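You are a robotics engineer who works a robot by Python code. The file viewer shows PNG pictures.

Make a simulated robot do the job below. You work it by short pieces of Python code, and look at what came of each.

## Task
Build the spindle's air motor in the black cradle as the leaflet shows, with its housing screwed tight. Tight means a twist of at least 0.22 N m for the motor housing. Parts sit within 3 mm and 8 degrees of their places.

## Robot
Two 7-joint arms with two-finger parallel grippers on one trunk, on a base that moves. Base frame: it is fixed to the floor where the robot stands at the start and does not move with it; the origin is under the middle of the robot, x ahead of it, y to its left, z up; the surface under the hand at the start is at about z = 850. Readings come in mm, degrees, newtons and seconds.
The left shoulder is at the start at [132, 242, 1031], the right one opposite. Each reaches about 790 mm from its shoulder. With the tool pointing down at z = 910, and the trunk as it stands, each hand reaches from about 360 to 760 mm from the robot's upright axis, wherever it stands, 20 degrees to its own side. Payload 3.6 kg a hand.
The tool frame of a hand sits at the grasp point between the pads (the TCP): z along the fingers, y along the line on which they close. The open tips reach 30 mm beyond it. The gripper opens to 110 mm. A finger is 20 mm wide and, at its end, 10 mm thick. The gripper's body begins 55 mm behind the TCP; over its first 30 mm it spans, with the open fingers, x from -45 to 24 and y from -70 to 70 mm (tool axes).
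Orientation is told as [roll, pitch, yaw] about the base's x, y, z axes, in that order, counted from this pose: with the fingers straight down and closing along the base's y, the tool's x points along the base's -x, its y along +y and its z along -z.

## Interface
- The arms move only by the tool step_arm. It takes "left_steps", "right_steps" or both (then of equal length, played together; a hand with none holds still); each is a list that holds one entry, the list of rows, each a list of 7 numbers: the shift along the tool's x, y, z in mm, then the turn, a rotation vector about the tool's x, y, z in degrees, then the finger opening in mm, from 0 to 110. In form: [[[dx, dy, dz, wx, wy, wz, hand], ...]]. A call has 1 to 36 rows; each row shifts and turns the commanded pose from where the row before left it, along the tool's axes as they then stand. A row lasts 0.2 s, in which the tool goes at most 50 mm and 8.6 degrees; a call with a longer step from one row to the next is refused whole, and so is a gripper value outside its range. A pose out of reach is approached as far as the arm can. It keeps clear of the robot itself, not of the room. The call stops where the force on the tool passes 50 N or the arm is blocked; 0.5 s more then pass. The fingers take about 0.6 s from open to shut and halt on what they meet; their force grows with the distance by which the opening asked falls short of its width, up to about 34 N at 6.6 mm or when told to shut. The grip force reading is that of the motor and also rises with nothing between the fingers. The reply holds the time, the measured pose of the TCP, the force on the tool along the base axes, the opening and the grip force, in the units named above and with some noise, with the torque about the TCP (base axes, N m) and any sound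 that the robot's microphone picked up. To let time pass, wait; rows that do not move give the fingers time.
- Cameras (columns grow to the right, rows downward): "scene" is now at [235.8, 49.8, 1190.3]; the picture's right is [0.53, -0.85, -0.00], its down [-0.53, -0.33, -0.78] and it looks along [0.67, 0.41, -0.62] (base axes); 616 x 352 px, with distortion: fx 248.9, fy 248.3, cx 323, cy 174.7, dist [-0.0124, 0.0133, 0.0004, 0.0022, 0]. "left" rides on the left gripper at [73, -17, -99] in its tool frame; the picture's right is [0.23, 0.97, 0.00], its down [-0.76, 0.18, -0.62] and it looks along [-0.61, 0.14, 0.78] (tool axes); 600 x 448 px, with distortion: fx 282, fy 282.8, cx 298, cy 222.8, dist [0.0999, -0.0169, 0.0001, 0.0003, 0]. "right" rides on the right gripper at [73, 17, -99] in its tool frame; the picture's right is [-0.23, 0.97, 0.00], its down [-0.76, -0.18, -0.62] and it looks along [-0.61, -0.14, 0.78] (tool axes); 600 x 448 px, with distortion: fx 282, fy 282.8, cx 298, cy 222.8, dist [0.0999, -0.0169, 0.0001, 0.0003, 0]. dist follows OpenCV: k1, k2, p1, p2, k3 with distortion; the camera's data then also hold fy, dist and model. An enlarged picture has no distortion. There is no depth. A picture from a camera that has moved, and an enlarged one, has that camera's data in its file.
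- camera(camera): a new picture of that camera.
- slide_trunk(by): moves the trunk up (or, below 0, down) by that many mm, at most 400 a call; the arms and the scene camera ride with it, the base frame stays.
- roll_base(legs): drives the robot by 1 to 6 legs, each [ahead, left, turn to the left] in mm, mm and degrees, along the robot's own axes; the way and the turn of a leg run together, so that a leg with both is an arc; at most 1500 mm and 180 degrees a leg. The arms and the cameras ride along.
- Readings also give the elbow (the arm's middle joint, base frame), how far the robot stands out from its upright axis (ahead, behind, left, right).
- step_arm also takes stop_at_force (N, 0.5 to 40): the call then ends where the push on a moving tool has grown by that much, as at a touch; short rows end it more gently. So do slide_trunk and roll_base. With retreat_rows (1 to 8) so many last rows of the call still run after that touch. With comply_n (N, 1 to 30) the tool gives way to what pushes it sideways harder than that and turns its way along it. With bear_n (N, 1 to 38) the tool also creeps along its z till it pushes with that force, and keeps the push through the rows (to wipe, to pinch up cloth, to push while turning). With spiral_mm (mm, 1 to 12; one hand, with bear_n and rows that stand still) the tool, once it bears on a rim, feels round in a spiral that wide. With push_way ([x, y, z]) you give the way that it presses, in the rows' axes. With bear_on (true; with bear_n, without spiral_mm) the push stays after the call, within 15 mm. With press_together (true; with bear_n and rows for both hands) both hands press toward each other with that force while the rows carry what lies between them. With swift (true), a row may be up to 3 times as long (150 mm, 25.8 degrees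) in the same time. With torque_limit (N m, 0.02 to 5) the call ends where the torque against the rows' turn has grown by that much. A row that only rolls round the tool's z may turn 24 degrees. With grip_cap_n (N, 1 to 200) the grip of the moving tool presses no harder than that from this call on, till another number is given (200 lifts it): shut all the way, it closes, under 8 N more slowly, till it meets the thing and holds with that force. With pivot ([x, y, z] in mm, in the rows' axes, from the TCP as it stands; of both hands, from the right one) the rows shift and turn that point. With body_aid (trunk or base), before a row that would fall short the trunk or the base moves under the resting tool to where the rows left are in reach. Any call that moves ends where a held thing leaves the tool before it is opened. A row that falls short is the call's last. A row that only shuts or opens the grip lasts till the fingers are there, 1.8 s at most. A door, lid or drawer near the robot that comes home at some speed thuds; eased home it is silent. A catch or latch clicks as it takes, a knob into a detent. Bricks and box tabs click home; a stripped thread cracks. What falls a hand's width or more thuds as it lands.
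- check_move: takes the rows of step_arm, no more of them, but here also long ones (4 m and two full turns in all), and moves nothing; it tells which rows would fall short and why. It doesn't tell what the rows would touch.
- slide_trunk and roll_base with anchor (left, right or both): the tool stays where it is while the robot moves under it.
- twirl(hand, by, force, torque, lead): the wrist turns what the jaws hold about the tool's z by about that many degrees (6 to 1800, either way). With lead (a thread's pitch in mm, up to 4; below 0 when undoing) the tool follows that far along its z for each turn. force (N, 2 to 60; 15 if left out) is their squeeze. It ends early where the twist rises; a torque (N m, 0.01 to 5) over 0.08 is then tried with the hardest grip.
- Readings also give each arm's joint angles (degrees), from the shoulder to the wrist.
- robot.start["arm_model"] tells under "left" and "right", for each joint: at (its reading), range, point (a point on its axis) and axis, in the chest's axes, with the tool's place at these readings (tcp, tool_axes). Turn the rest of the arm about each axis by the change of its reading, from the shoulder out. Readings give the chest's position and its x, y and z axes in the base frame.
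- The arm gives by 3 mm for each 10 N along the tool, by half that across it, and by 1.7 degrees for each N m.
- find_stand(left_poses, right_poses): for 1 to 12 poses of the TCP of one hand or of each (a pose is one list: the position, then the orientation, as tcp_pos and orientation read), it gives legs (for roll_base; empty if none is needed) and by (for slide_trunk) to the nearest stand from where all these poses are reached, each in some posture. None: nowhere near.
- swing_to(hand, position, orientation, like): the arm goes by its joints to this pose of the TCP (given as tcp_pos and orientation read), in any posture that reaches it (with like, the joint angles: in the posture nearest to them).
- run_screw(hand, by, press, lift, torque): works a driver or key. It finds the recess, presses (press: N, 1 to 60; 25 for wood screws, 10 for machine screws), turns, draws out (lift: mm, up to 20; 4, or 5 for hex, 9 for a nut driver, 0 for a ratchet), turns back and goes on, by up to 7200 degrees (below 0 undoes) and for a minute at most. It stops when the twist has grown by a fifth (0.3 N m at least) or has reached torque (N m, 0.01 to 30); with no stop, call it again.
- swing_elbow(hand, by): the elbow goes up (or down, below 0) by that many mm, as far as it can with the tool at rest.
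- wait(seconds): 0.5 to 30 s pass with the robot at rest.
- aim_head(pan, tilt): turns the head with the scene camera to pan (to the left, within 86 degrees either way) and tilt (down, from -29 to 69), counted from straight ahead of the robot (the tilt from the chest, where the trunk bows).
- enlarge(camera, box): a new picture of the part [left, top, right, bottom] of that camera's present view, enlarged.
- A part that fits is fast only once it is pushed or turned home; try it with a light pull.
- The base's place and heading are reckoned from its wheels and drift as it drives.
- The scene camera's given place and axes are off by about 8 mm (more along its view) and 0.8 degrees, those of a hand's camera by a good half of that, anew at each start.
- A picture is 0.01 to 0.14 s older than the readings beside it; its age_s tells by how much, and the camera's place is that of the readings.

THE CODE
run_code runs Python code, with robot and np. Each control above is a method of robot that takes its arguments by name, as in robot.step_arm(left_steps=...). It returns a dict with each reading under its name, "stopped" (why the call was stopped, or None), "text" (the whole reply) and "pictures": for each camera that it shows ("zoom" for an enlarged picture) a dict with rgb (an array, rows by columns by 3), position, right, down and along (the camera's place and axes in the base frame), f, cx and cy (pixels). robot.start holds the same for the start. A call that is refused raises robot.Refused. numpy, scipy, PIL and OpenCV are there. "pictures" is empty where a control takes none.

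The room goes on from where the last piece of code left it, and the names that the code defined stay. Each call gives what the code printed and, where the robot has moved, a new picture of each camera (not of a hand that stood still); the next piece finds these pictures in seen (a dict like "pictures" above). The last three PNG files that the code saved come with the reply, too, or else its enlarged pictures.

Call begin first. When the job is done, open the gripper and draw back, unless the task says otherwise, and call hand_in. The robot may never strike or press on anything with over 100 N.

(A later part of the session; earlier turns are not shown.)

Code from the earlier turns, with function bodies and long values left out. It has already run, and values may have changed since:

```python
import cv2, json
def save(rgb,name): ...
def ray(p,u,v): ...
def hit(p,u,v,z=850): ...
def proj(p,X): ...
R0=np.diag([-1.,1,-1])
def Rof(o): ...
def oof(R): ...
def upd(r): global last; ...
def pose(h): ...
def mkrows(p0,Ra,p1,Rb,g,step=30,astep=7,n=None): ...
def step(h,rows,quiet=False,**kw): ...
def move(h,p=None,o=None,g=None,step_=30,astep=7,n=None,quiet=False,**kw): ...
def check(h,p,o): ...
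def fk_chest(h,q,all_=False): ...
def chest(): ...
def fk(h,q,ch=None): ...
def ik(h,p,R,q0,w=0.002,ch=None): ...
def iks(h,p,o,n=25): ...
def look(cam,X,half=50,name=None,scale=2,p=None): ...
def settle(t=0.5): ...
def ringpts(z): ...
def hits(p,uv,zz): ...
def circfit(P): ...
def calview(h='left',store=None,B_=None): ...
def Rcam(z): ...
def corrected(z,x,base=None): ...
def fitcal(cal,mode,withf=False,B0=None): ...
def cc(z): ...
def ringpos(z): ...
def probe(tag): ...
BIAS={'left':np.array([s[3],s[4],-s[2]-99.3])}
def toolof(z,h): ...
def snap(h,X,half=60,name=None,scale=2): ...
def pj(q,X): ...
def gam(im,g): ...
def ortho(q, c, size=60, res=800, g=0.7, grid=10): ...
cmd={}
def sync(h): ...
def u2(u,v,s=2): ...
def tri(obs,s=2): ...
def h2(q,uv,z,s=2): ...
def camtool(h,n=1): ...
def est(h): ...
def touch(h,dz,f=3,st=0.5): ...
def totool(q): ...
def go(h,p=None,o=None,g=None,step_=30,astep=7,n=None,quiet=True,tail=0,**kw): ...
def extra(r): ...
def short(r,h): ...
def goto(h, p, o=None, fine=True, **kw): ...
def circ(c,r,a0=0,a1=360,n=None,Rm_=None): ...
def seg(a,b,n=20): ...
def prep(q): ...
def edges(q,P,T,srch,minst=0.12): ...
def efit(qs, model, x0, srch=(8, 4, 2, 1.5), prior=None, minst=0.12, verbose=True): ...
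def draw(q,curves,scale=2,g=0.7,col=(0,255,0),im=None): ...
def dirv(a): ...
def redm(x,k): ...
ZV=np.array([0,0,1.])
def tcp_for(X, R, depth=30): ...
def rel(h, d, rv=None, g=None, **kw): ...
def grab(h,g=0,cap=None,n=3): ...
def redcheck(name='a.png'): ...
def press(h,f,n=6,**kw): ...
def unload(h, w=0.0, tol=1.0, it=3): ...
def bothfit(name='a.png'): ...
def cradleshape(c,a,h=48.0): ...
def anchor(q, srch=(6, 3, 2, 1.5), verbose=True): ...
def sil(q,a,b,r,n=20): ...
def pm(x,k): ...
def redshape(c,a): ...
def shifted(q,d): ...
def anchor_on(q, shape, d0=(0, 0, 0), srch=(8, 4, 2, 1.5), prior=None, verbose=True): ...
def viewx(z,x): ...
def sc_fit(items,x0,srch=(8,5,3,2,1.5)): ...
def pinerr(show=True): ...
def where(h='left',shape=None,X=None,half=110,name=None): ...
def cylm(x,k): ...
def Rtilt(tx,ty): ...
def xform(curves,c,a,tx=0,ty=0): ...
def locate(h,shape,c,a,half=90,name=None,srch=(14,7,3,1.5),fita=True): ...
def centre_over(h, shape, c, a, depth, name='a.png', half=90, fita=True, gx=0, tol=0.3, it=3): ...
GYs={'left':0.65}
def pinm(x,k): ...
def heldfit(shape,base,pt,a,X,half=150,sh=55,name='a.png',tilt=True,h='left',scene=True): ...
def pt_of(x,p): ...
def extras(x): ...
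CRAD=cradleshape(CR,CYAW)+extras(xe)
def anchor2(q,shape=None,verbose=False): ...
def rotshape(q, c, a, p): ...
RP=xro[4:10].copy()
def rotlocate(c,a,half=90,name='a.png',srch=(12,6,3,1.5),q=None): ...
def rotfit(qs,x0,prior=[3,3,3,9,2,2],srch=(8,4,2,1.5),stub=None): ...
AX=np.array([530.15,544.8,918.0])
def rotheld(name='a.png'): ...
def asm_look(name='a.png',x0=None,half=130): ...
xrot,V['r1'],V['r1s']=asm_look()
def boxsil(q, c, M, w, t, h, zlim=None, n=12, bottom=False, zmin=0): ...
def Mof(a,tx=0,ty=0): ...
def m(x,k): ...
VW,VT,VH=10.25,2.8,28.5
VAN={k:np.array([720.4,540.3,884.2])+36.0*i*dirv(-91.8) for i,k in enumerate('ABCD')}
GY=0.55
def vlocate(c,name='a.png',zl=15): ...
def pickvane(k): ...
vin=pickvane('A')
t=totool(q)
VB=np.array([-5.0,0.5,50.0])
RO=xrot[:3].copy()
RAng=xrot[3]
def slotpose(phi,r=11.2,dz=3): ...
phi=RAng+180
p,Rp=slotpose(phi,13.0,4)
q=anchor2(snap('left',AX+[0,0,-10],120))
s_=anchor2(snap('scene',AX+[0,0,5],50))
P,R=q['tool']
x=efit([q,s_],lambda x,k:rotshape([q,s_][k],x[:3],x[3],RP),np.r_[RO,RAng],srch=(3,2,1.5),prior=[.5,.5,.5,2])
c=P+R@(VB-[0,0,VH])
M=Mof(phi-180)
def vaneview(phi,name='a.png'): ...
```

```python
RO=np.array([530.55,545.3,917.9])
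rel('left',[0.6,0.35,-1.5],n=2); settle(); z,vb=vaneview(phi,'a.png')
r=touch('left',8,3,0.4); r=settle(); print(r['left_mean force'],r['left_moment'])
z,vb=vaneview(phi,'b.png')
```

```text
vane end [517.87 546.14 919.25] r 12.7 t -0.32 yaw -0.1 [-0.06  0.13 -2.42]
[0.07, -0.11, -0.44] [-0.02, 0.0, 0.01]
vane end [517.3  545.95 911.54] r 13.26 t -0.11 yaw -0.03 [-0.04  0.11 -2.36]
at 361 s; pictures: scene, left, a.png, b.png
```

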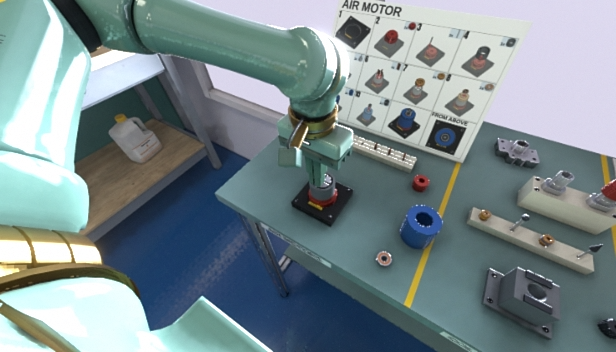

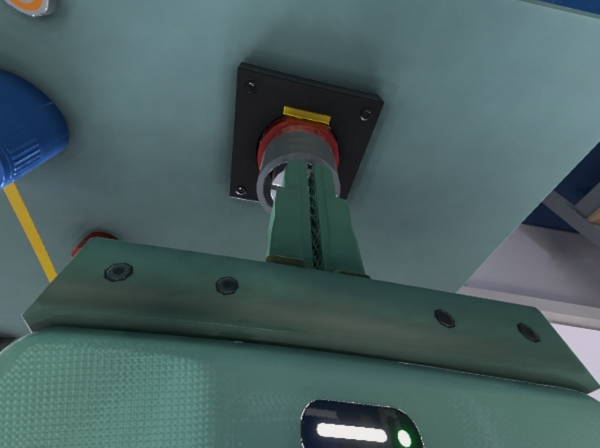

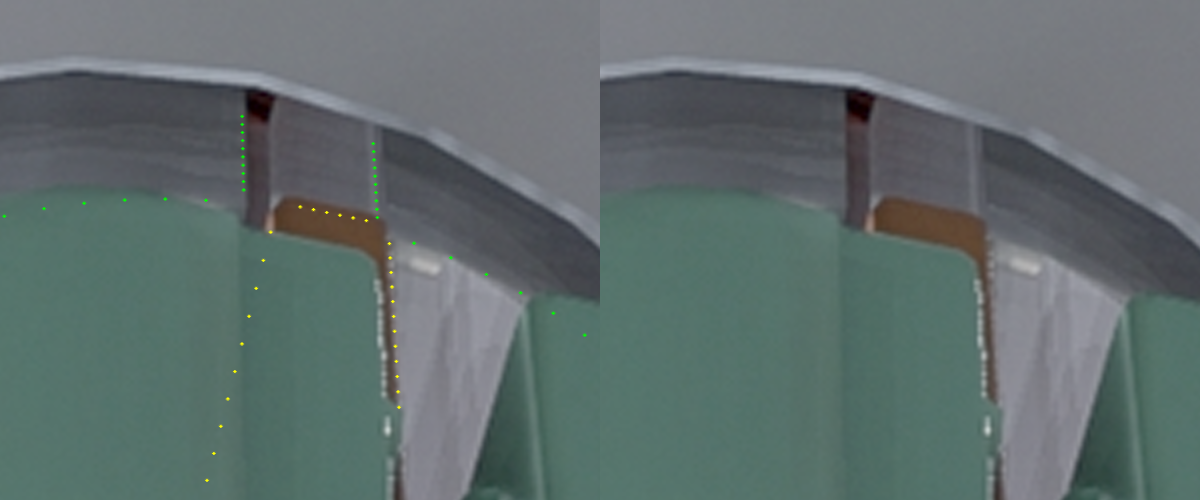

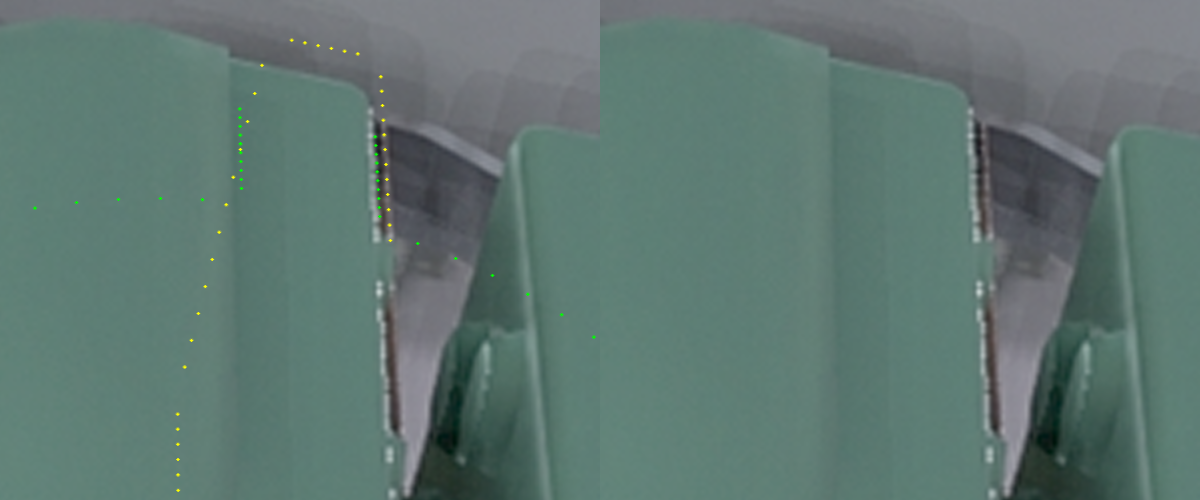

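```python
rel('left',[1.4,0,-11],n=22,stop_at_force=3); r=settle(); print(r['left_mean force'])
z,vb=vaneview(phi,None)
step('left',[[0,0,0,0,0,0,7]]*3); settle()
rel('left',[-1.5,0,45],step_=5); step('left',[[0,0,0,0,0,0,60]]*2,quiet=True); settle()
xrot,q,s_=asm_look('a.png',np.r_[RO,RAng])
z=snap('left',RO+[0,0,5],55,'b.png')
```

```text
[-1.02, 0.04, 0.29]
vane end [519.73 545.98 900.63] r 10.84 t -0.24 yaw -0.04 [-0.11  0.15 -2.37]
left t 367.3 pos [515.4, 546.0, 952.8] ori [-0.2, 0.2, -2.4] F [-0.2, -0.3, -0.8] M [-0.01, -0.01, -0.01] w 7.9 gf 0.0 stopped: None
fit [530.82 545.3  917.42  -2.67] n 427 / 464 med 0.28
fit [530.33 545.34 917.94] n 283 / 320 med 0.23
at 372 s; pictures: scene, left, a.png, b.png
```

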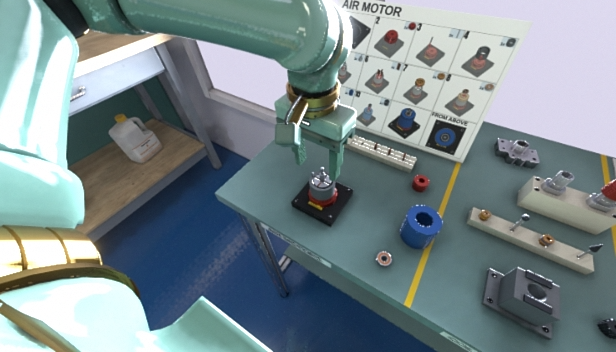

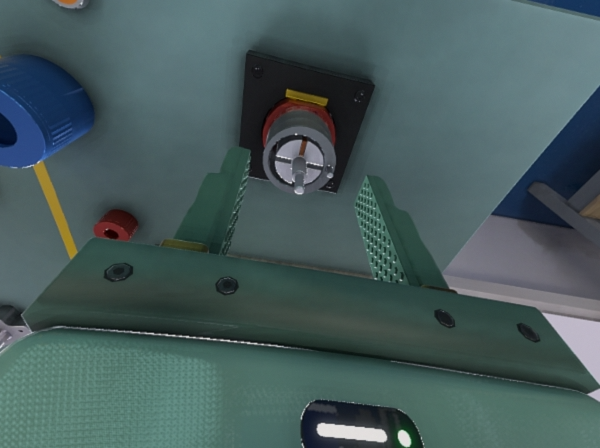

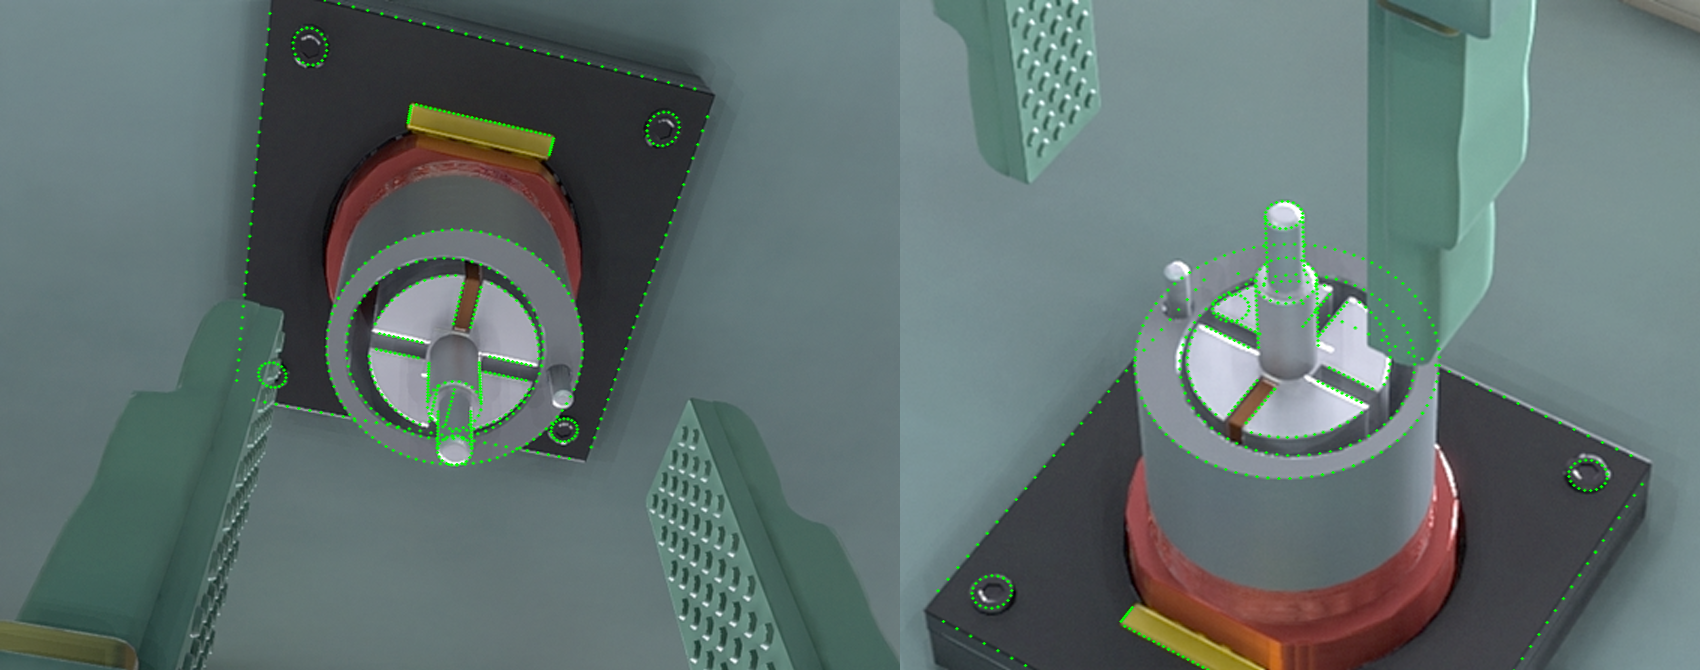

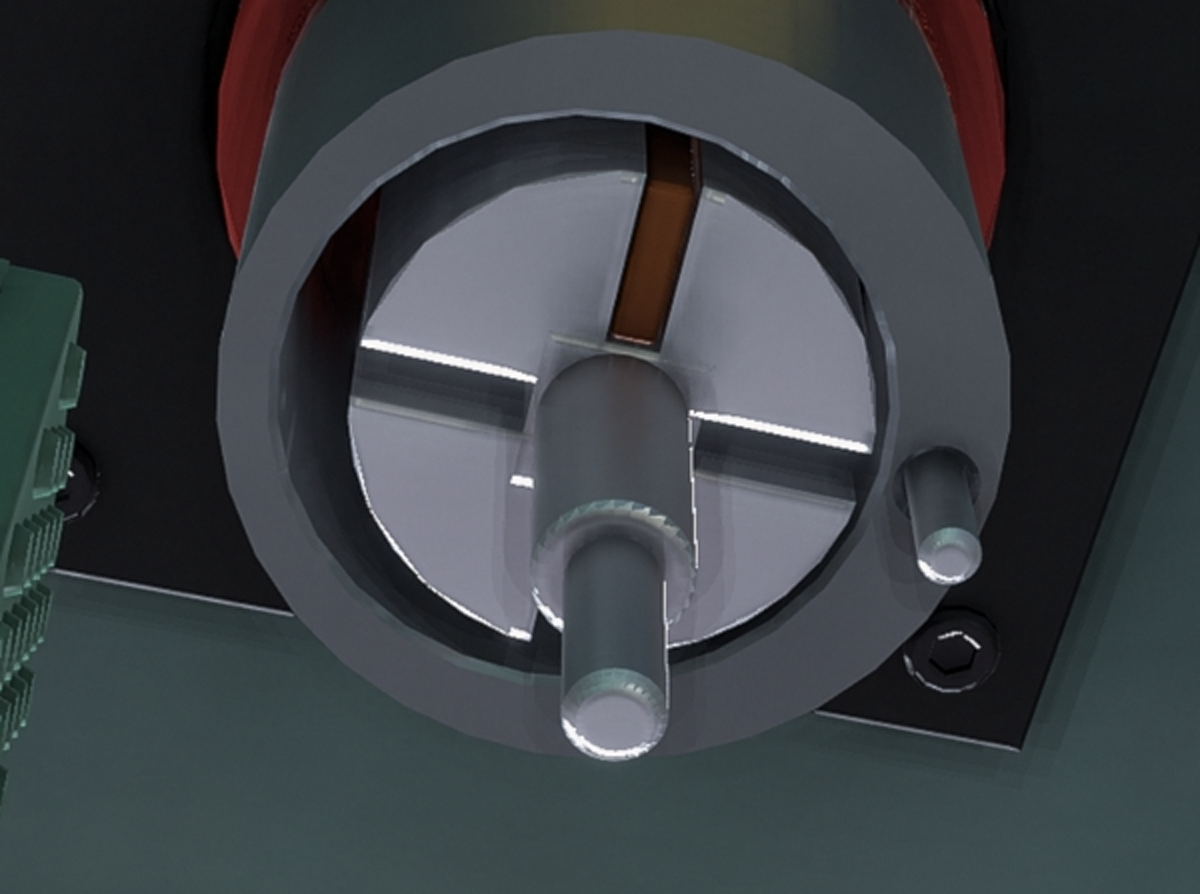

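```python
rel('left',[0,0,10]); go('left',[540,545,1005],[0,0,-92],step_=15); go('left',[548,545,1000],[0,0,-182],step_=15); settle()
def rot_only(a0,name='a.png'):
    qw=snap('left',AX+[0,0,-10],130); qa=anchor2(qw,verbose=True); d=qa['position']-qw['position']
    z=shifted(snap('left',RO+[0,0,5]-d,55),d)
    x=efit([z],lambda x,k:rotshape(z,x[:3],x[3],RP),np.r_[RO,a0],srch=(10,5,3,1.5),prior=[1,1,.5,9])
    if name: save(np.hstack([draw(qa,CRAD,1.5),draw(z,rotshape(z,x[:3],x[3],RP),1.5)]),name)
    return x
xb=rot_only(-2.6,'b.png')
go('left',[600,520,1010],[0,0,-92],step_=15,g=16); go('left',[690,505,980],[0,0,-1.8],step_=20)
vin=pickvane('B'); print(vin)
def vane_end(name='c.png'):
    P,R=est('left'); q=snap('left',P+R@[-5,0,42],50); t=totool(q)
    im=t['rgb'].astype(float); br=((im[...,0]-im[...,2])/(im.sum(2)+5)>0.15)
    u0,v0=pj(t,[0.2,0.45,50])[0]; m=np.zeros_like(br); m[int(v0)-25:int(v0)+25,int(u0)-25:int(u0)+25]=1; br&=m
    ys,xs=np.nonzero(br); top=ys.min(); sel=(ys>=top+3)&(ys<=top+5)
    uc=(xs[sel].min()+xs[sel].max())/2; vc=ys[np.abs(xs-uc)<3].min()-0.5
    X=hits(t,[[uc,vc]],50)[0]; print(' end edge in tool',X.round(2),'width px',xs[sel].max()-xs[sel].min())
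    if name: save(draw(t,[seg(X-[0,1.4,0],X+[0,1.4,0],5)],4)[int(v0*4)-200:int(v0*4)+200,int(u0*4)-300:int(u0*4)+300],name)
    return X
Xe=vane_end()
```

```text
anchor [1.56 0.77 0.35] 99
fit [530.11 544.93 917.87  -2.61] n 218 / 232 med 0.35
fit [719.23 504.16  -1.67  -0.63   0.12] n 42 / 42 med 0.1
 rel [-5.04  0.91 36.28] [-0.21 -0.23 -1.19]
fit [719.76 505.06  -1.77  -0.41   0.11] n 42 / 42 med 0.11
 rel [-5.62  0.09 20.65] [-0.16 -0.24 -1.22]
fit [719.32 505.22  -1.6   -0.62   0.32] n 42 / 42 med 0.16
 rel [-5.53  0.49 20.51] [-0.13 -0.18 -1.14]
left t 392.8 pos [713.6, 505.2, 904.9] ori [-0.2, -0.3, -1.4] F [0.9, -0.7, 0.1] M [0.0, -0.01, -0.02] w 1.7 gf 34.7 stopped: None
[-0.07, -0.09, 0.87]
left t 397.4 pos [714.0, 504.0, 941.6] ori [-0.2, -0.3, -1.4] F [0.1, -0.3, -0.3] M [-0.03, -0.02, -0.04] w 1.7 gf 33.5 stopped: None
[-5.52598108  0.4855824  20.51326108]
Traceback (most recent call last):
  File "code70", line 21, in <module>
    Xe=vane_end()
  File "code70", line 16, in vane_end
    ys,xs=np.nonzero(br); top=ys.min(); sel=(ys>=top+3)&(ys<=top+5)
                              ~~~~~~^^
ValueError: zero-size array to reduction operation minimum which has no identity
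at 397 s; pictures: scene, left, b.png, a.png
```

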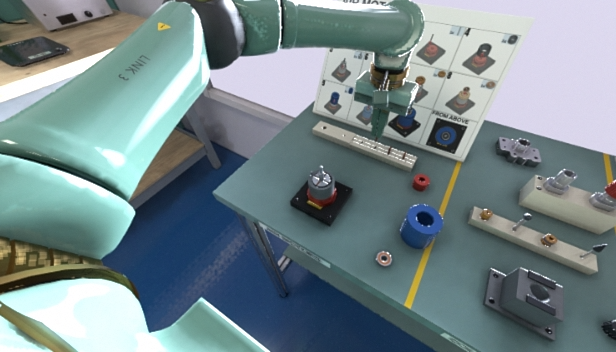

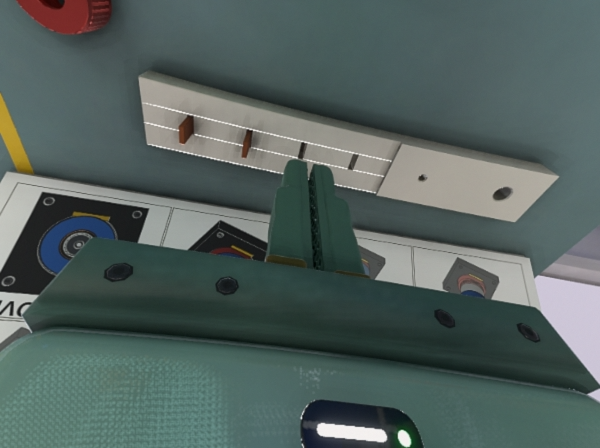

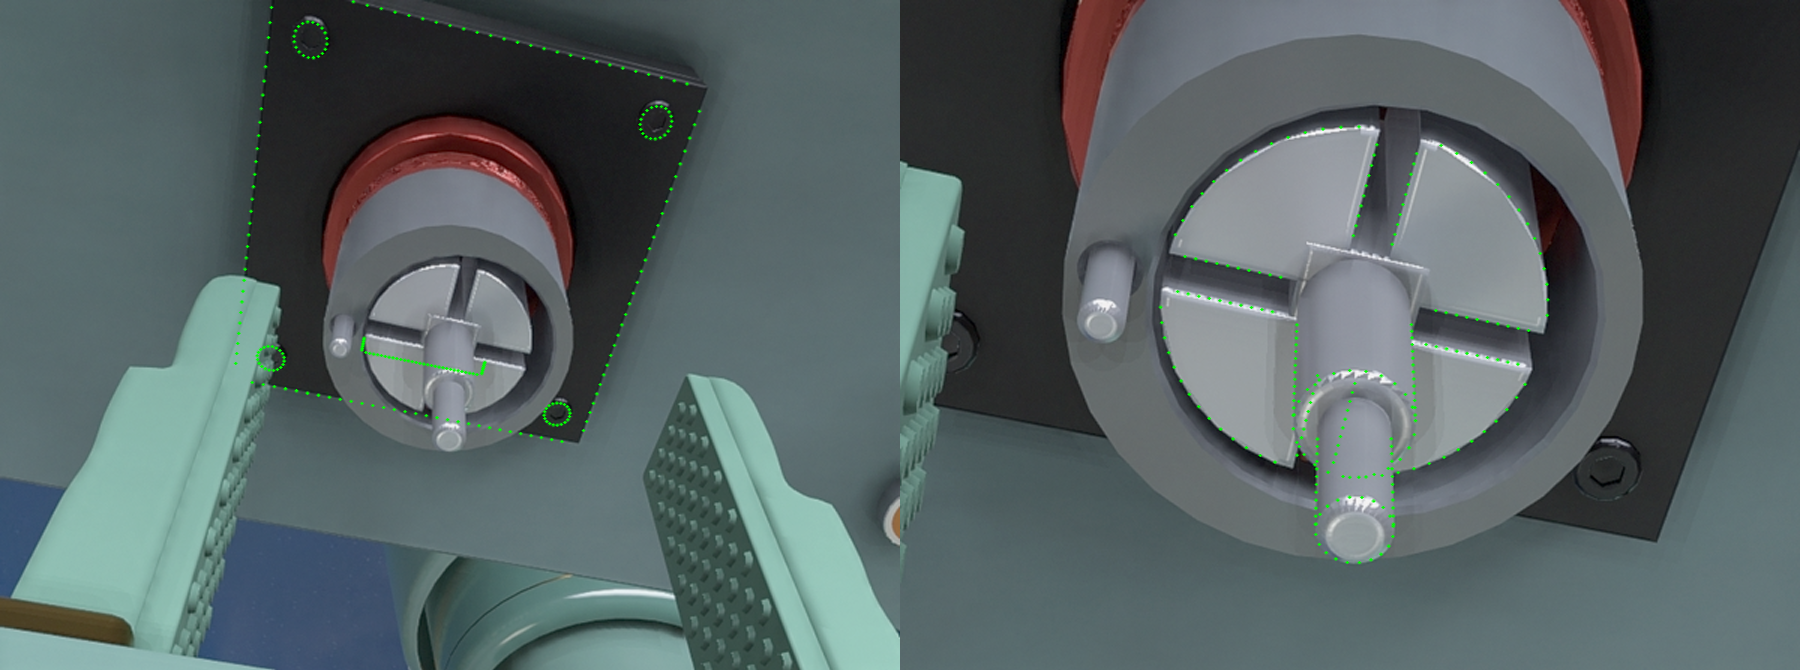

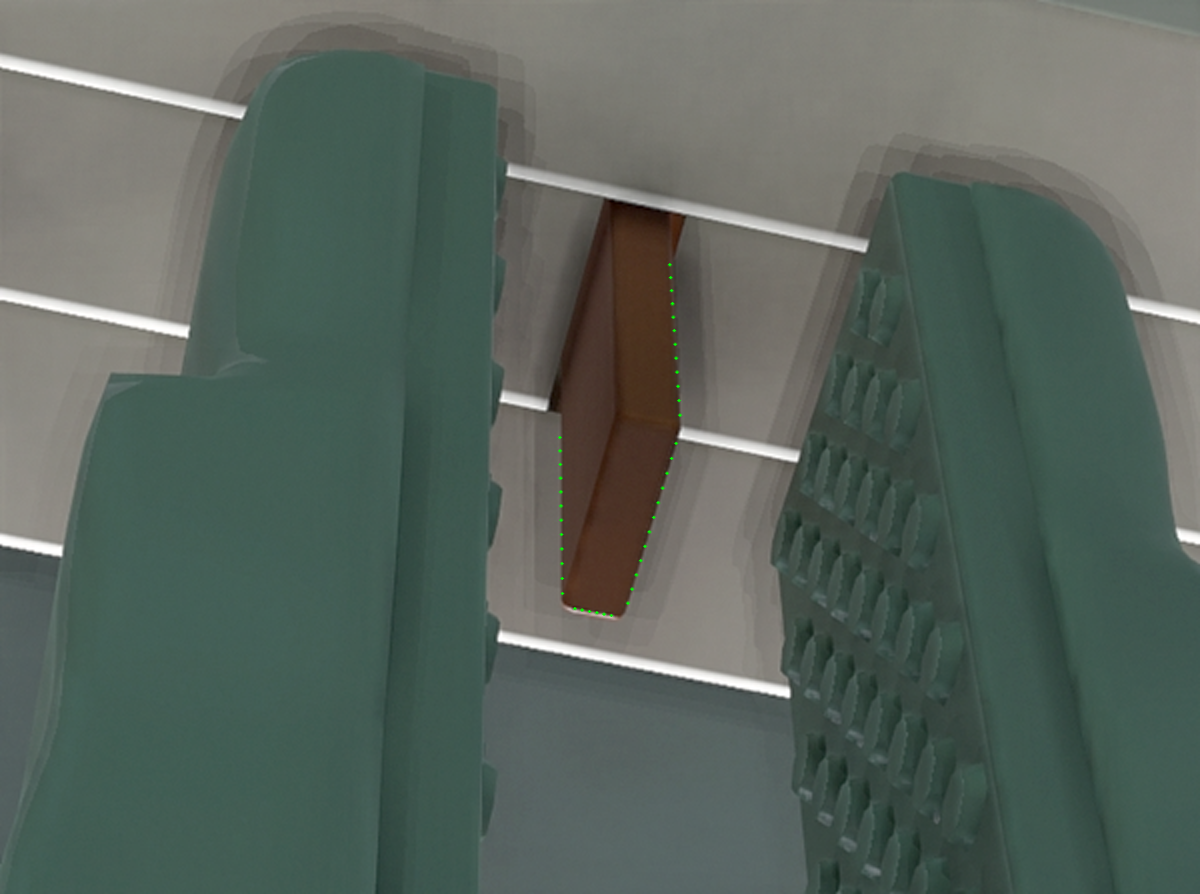

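```python
P,R=est('left'); s_=snap('scene',P+R@[-5,0,42],50,'c.png')
VB=np.array([vin[0],0.47,vin[2]+VH]); print(VB)
RO=xb[:3].copy(); RAng=xb[3]; phi=RAng
rel('left',[0,0,80],step_=20)
go('left',[600,530,1025],[0,0,-92],step_=15)
p,Rp=slotpose(phi,14,50); go('left',p,Rp,step_=15)
p,Rp=slotpose(phi,12.8,4); goto('left',p,Rp,step_=5,stop_at_force=4)
z,vb=vaneview(phi,'a.png')
```

```text
[-5.52598108  0.47       49.01326108]
  (resync) [-1.1  2.8  3. ]
vane end [542.41 544.04 921.92] r 12.34 t -0.33 yaw 359.93 [  0.22   0.24 177.32]
at 409 s; pictures: scene, left, c.png, a.png
```

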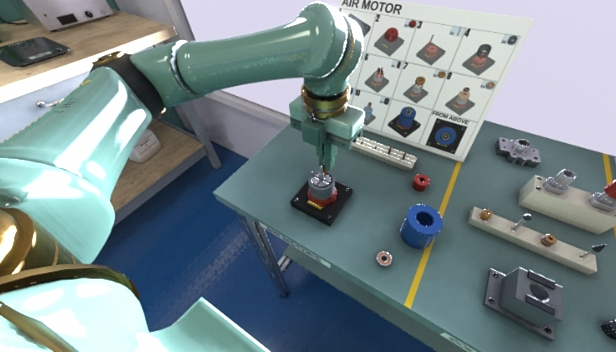

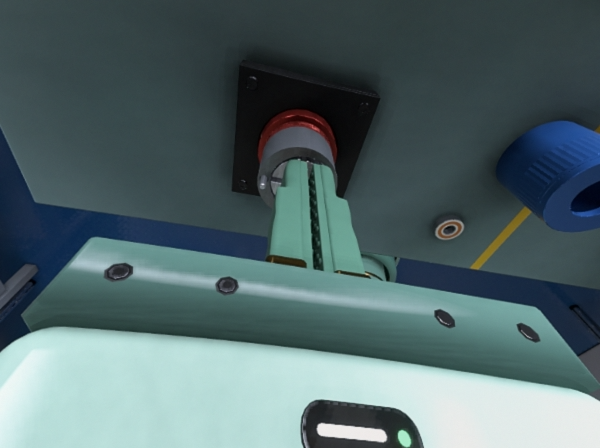

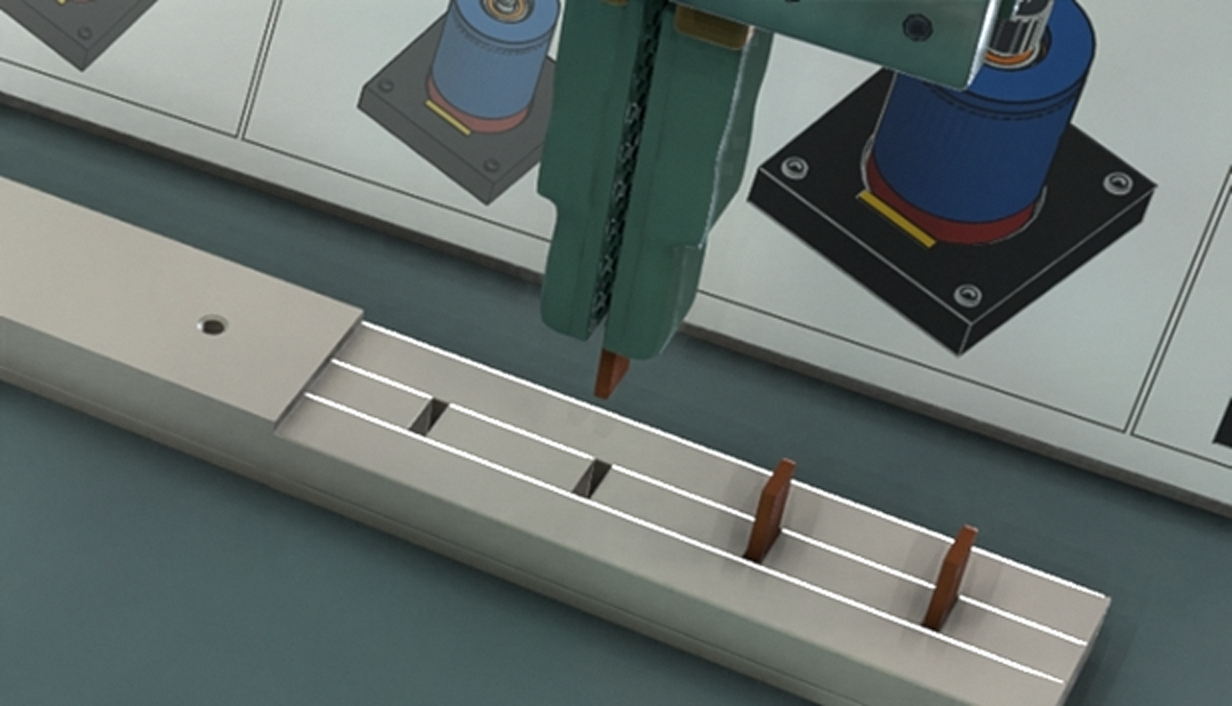

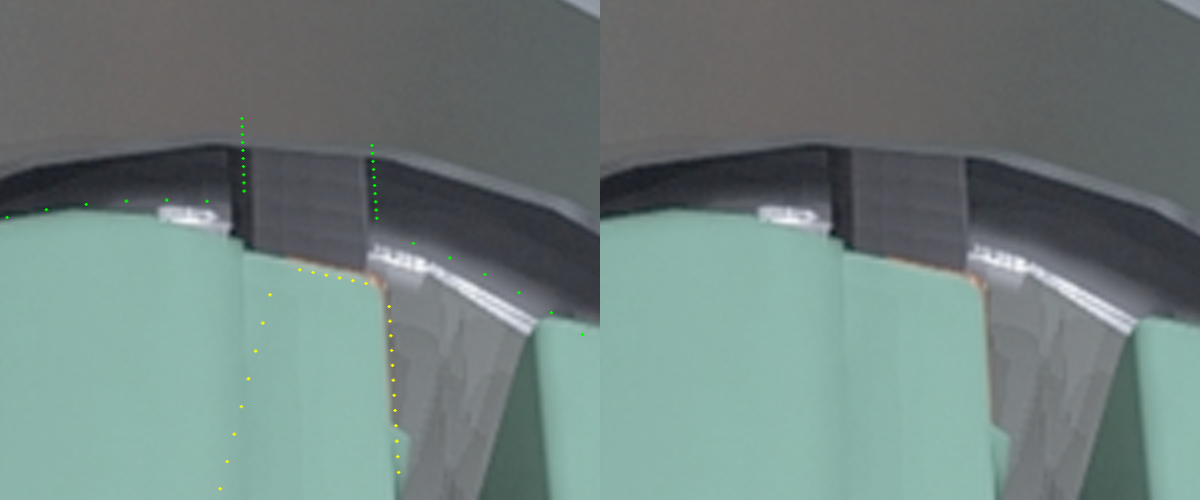

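```python
RO=RO+dirv(phi+90)*0.25
rel('left',dirv(phi+90)*0.5+[0,0,-2.3],n=3); settle(); z,vb=vaneview(phi,'a.png')
```

```text
vane end [542.48 543.28 918.66] r 12.43 t -1.34 yaw 359.97 [  0.19   0.18 177.37]
at 410 s; pictures: scene, left, a.png
```

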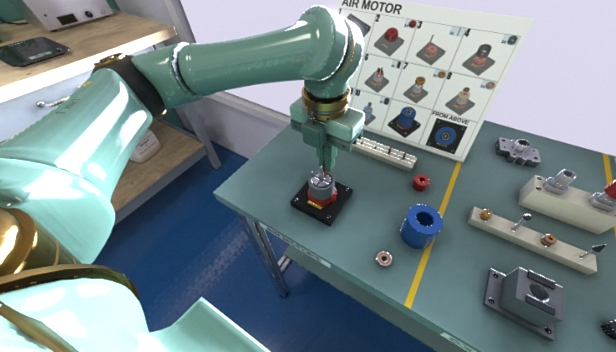

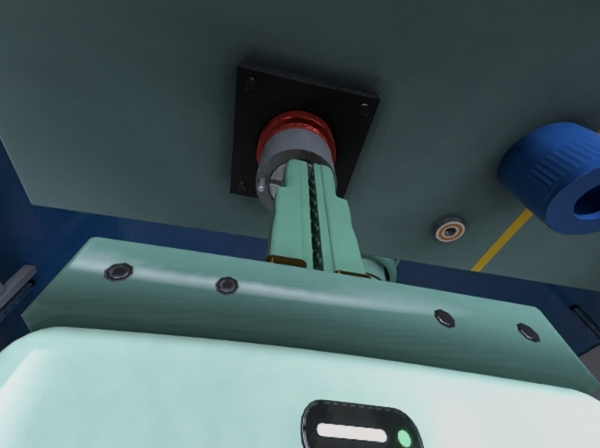

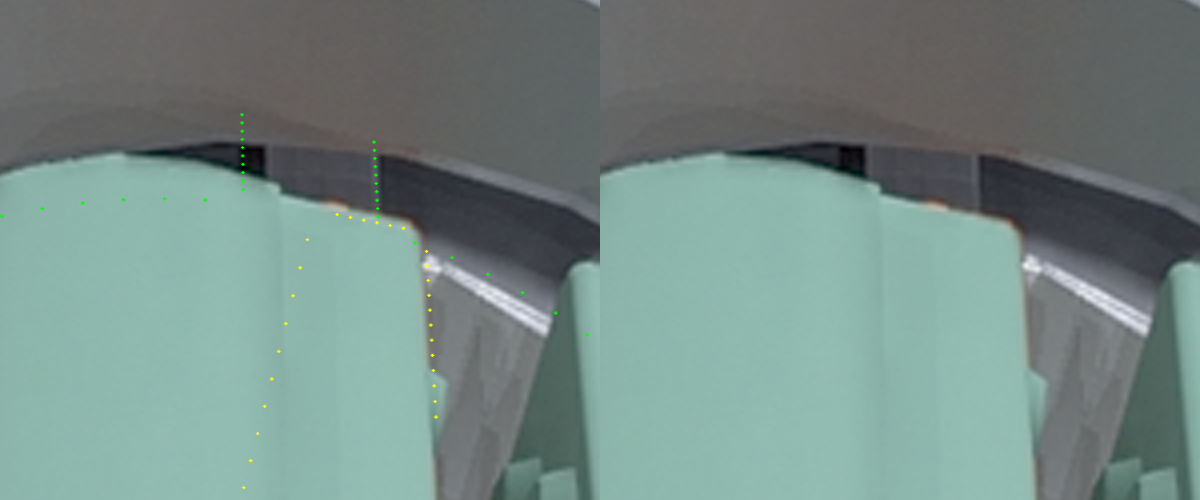

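```python
def vane_servo(phi,r0=12.2,zt=919.6,it=6,name='a.png'):
    for i in range(it):
        z,vb=vaneview(phi,name); e=dirv(phi); n=dirv(phi+90)
        t=(vb-RO)@n; r=(vb-RO)@e
        if abs(t)<0.28 and abs(r-r0)<0.8: return True
        d=-n*t*0.8+e*(r0-r)*0.7*(abs(r-r0)>0.5)+ZV*max(0,zt-vb[2])*(vb[2]<zt-0.7)
        rel('left',d); settle()
    return False
ok=vane_servo(phi)
if ok:
    r=touch('left',8,3,0.4); r=settle(); print(r['left_mean force'],r['left_moment'])
    z,vb=vaneview(phi,'b.png')
```

```text
vane end [542.49 543.27 918.67] r 12.44 t -1.34 yaw 359.97 [  0.19   0.18 177.37]
vane end [541.72 544.4  920.91] r 11.62 t -0.24 yaw 360.0 [  0.08   0.19 177.4 ]
[0.58, 0.08, -0.16] [-0.01, -0.02, 0.01]
vane end [542.46 544.66 912.54] r 12.35 t 0.04 yaw 359.94 [ -0.32  -0.16 177.34]
at 416 s; pictures: scene, left, a.png, b.png
```

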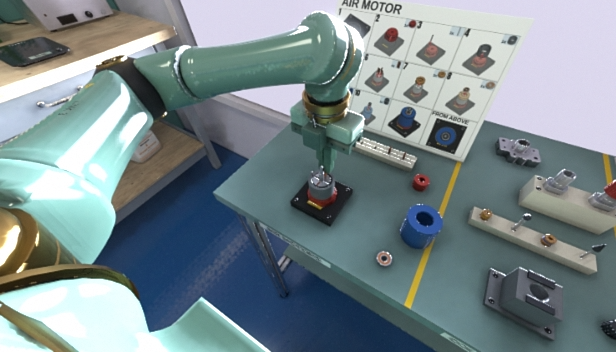

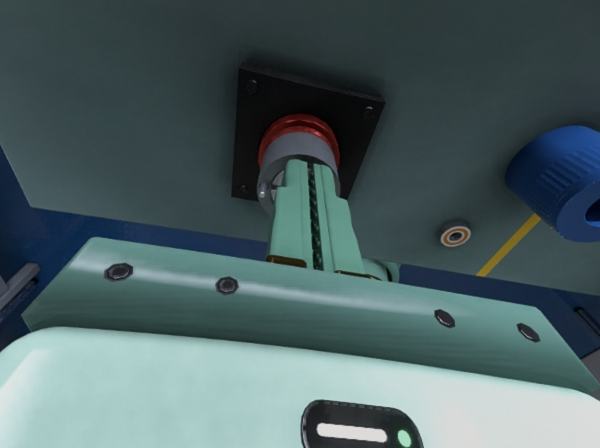

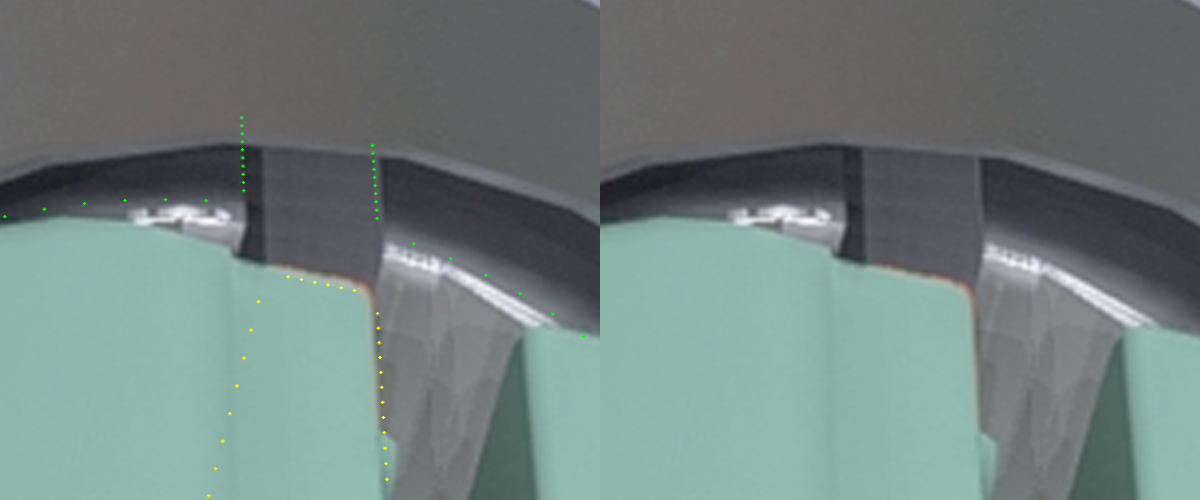

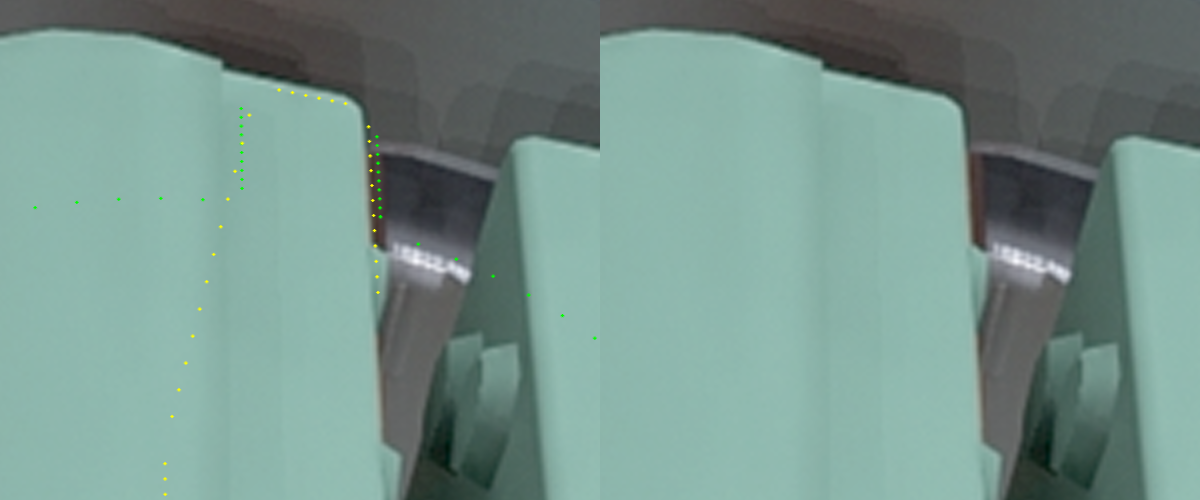

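```python
def vane_finish(phi,vb):
    r_=(vb-RO)@dirv(phi); tipz=vb[2]+(VB[2]-30)
    rel('left',dirv(phi)*(11.9-r_)+ZV*(920.5-tipz),n=22,stop_at_force=3); r=settle(); print(r['left_mean force'])
    z,vb=vaneview(phi,None)
    if vb[2]>906: print('NOT DEEP'); return False
    step('left',[[0,0,0,0,0,0,7]]*3); settle()
    rel('left',dirv(phi)*1.5+ZV*45,step_=5); step('left',[[0,0,0,0,0,0,60]]*2,quiet=True); settle(); return True
if vane_finish(phi,vb):
    xb=rot_only(RAng,'a.png')
```

```text
[0.08, 0.21, 0.0]
vane end [542.83 544.84 901.29] r 12.71 t 0.25 yaw 359.86 [ -0.28  -0.08 177.26]
left t 422.4 pos [548.4, 544.9, 951.4] ori [-0.4, -0.2, 177.3] F [-0.2, 0.8, 0.5] M [0.0, 0.04, 0.03] w 7.5 gf 0.0 stopped: None
anchor [-0.6  -0.73  0.35] 102
fit [530.09 545.37 917.91  -2.55] n 214 / 232 med 0.29
at 427 s; pictures: scene, left, a.png
```

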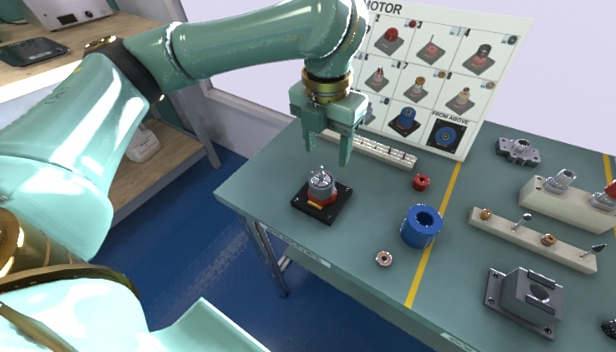

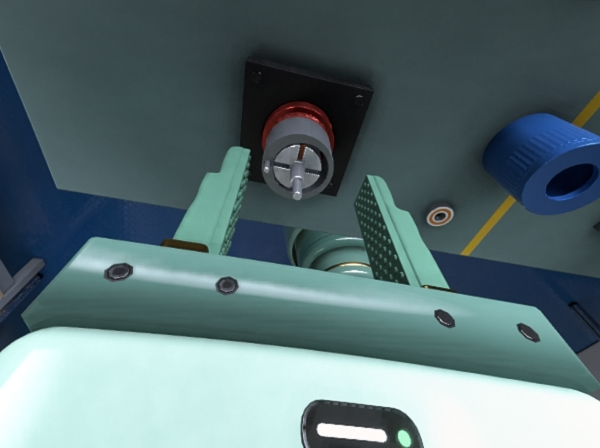

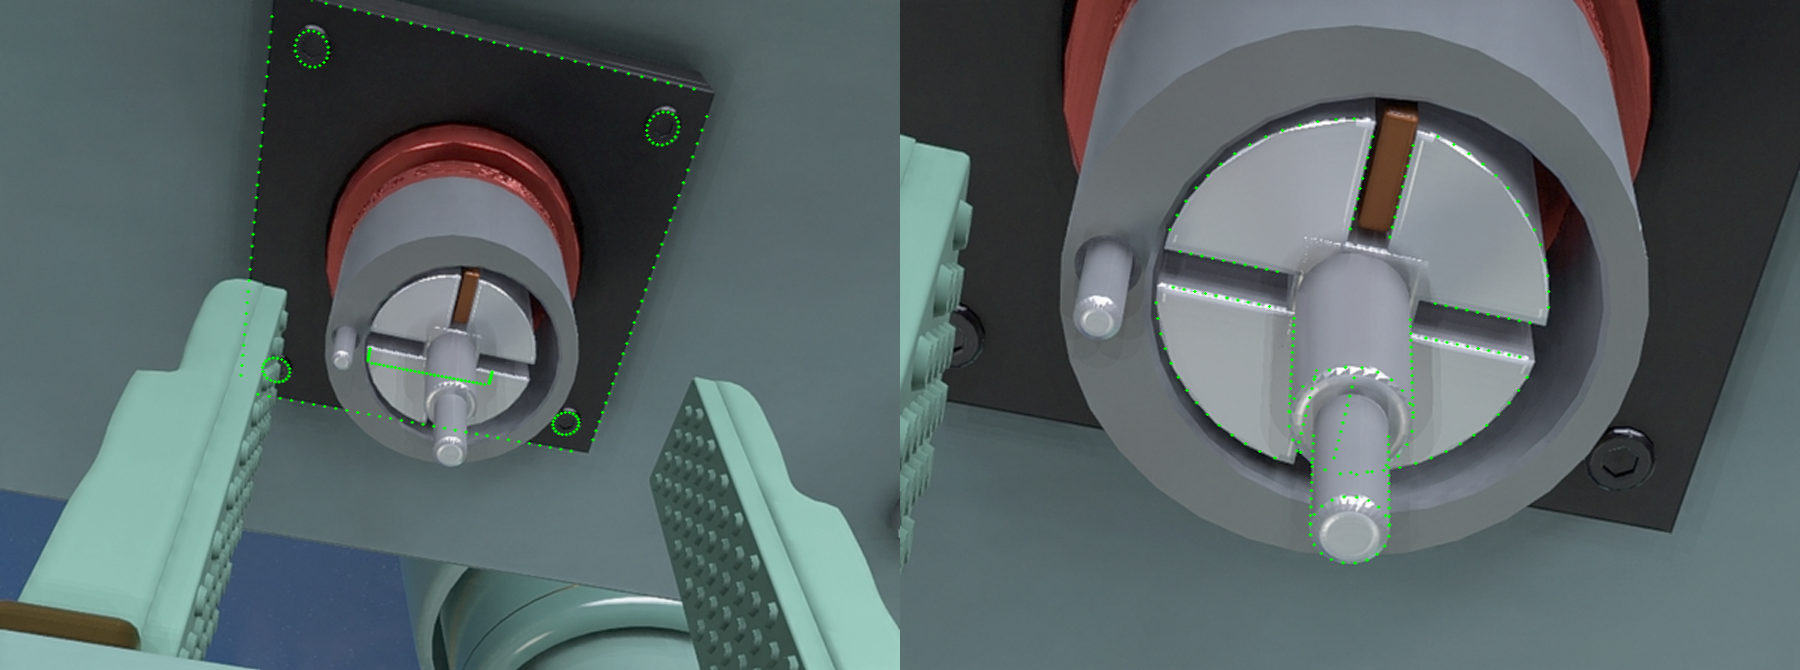

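```python
RO=np.array([530.3,545.25,917.9])
Rg=Rof([0,0,-92]); GY=0.5
goto('left',RO+ZV*42-Rg@[0,GY,30],Rg,g=20,step_=10)
def over_shaft(tipz,it=4,a0=-2.5):
    for i in range(it):
        qw=snap('left',AX+[0,0,-10],130); qa=anchor2(qw); d=qa['position']-qw['position']
        z=shifted(snap('left',RO+[0,0,15]-d,70),d); P,R=z['tool']
        x=efit([z],lambda x,k:rotshape(z,x[:3],x[3],RP),np.r_[RO,a0],srch=(6,3,1.5),prior=[.5,.5,.5,9])
        e=np.r_[x[:2],tipz]-(P+R@[0,GY,30]); print(' e',e.round(2))
        if np.linalg.norm(e[:2])<0.4 and abs(e[2])<1.2: break
        if i<it-1: rel('left',e*[.85,.85,1],step_=3,stop_at_force=4); settle()
    save(draw(z,rotshape(z,x[:3],x[3],RP)),'a.png'); return x
x=over_shaft(941.5)
grab('left',0,cap=12,n=6); r=settle(); print(r['left_mean force'])
rows=[[0,0,0,0,0,3.0,0]]*30   # +z of the tool is down: this is clockwise from above
r=step('left',rows,pivot=[0,GY,0],torque_limit=0.12); r=settle(); print(r['left_mean force'],r['left_moment'],r['left_orientation'])
```

```text
fit [530.38 545.27 918.72  -2.49] n 214 / 232 med 0.22
 e [  1.14  -1.02 -18.91]
fit [530.31 545.22 918.45  -2.53] n 206 / 232 med 0.27
 e [ 0.22 -0.42  0.07]
fit [530.3  545.25 918.47  -2.55] n 204 / 232 med 0.29
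 e [ 0.19 -0.42  0.06]
fit [530.47 545.25 918.51  -2.48] n 210 / 232 med 0.22
 e [ 0.09  0.95 -0.6 ]
left t 437.9 pos [530.5, 543.3, 971.2] ori [-0.1, 0.0, -91.8] F [-1.1, -0.7, 2.3] M [0.04, 0.04, -0.01] w 5.3 gf 14.8 stopped: None
[-0.68, 0.55, 1.69]
left t 444.8 pos [530.5, 544.1, 972.7] ori [-0.2, -0.1, 177.9] F [0.0, 0.8, 2.9] M [0.07, -0.04, 0.02] w 5.3 gf 14.3 stopped: None
[-0.82, 0.64, 3.22] [0.07, -0.02, 0.03] [-0.2, -0.1, 177.7]
at 445 s; pictures: scene, left, a.png
```

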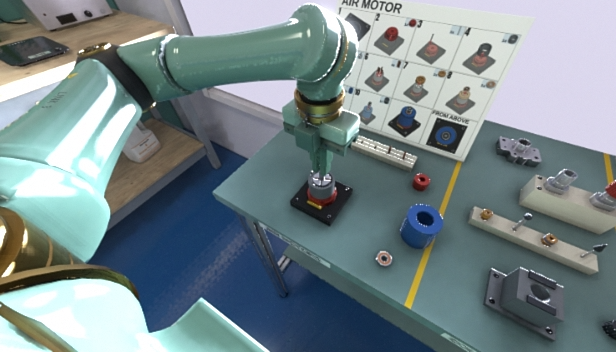

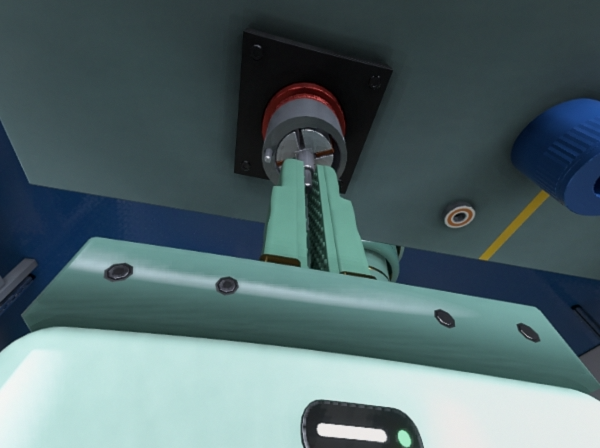

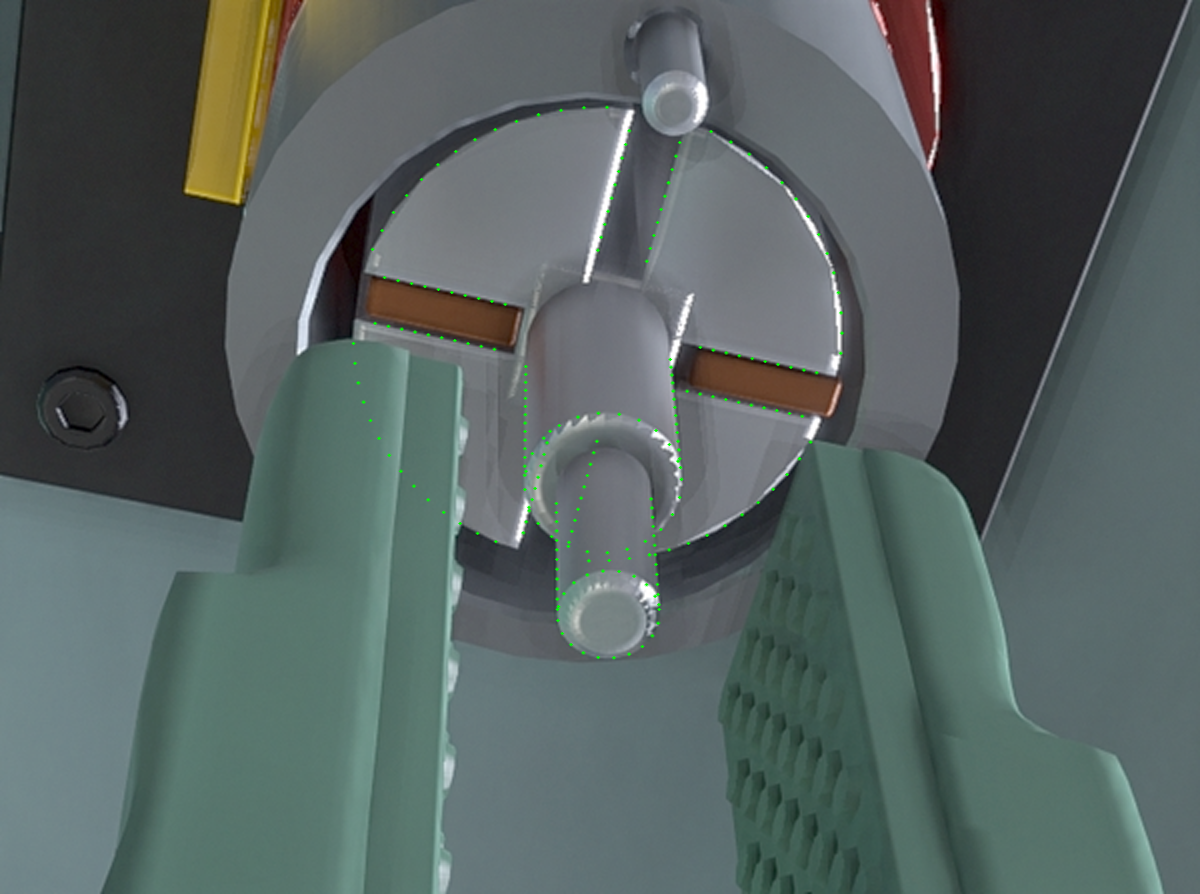

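```python
sync('left'); step('left',[[0,0,0,0,0,0,22]]*3,grip_cap_n=200); settle(); P,R=est('left'); cmd['left']=(P,R)
def rot_angle(name='a.png',half=70):
    qw=snap('left',AX+[0,0,-10],130); qa=anchor2(qw); d=qa['position']-qw['position']
    z=shifted(snap('left',RO+[0,0,12]-d,half),d)
    # coarse: brown vanes on the top face
    aa=np.arange(0,360,1.); sc=[]
    for a in aa:
        uv=pj(z,[RO+dirv(a)*r for r in(9,11,13,15)]); c=z['rgb'][np.clip(uv[:,1].round().astype(int),0,446),np.clip(uv[:,0].round().astype(int),0,599)].astype(float)
        sc.append(np.mean((c[:,0]-c[:,2])/(c.sum(1)+5)>0.15))
    sc=np.array(sc); a0=np.degrees(np.angle(np.sum(sc*np.exp(4j*np.radians(aa)))))/4
    x=efit([z],lambda x,k:rotshape(z,x[:3],x[3],RP),np.r_[RO,a0],srch=(6,3,1.5),prior=[.5,.5,.5,9])
    print('vanes near',[int(a) for a in (x[3]+90*np.arange(4))%360 if sc[int(round(a))%360]>0.4])
    if name: save(draw(z,rotshape(z,x[:3],x[3],RP)),name)
    return x,z
x,z=rot_angle()
```

```text
left t 446.2 pos [532.0, 546.5, 969.7] ori [-0.3, 0.0, 178.2] F [-0.5, 0.5, 0.1] M [-0.02, 0.01, 0.01] w 21.7 gf 0.0 stopped: None
fit [530.24 545.08 917.68  24.31] n 192 / 232 med 0.38
vanes near [294]
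at 447 s; pictures: scene, left, a.png
```

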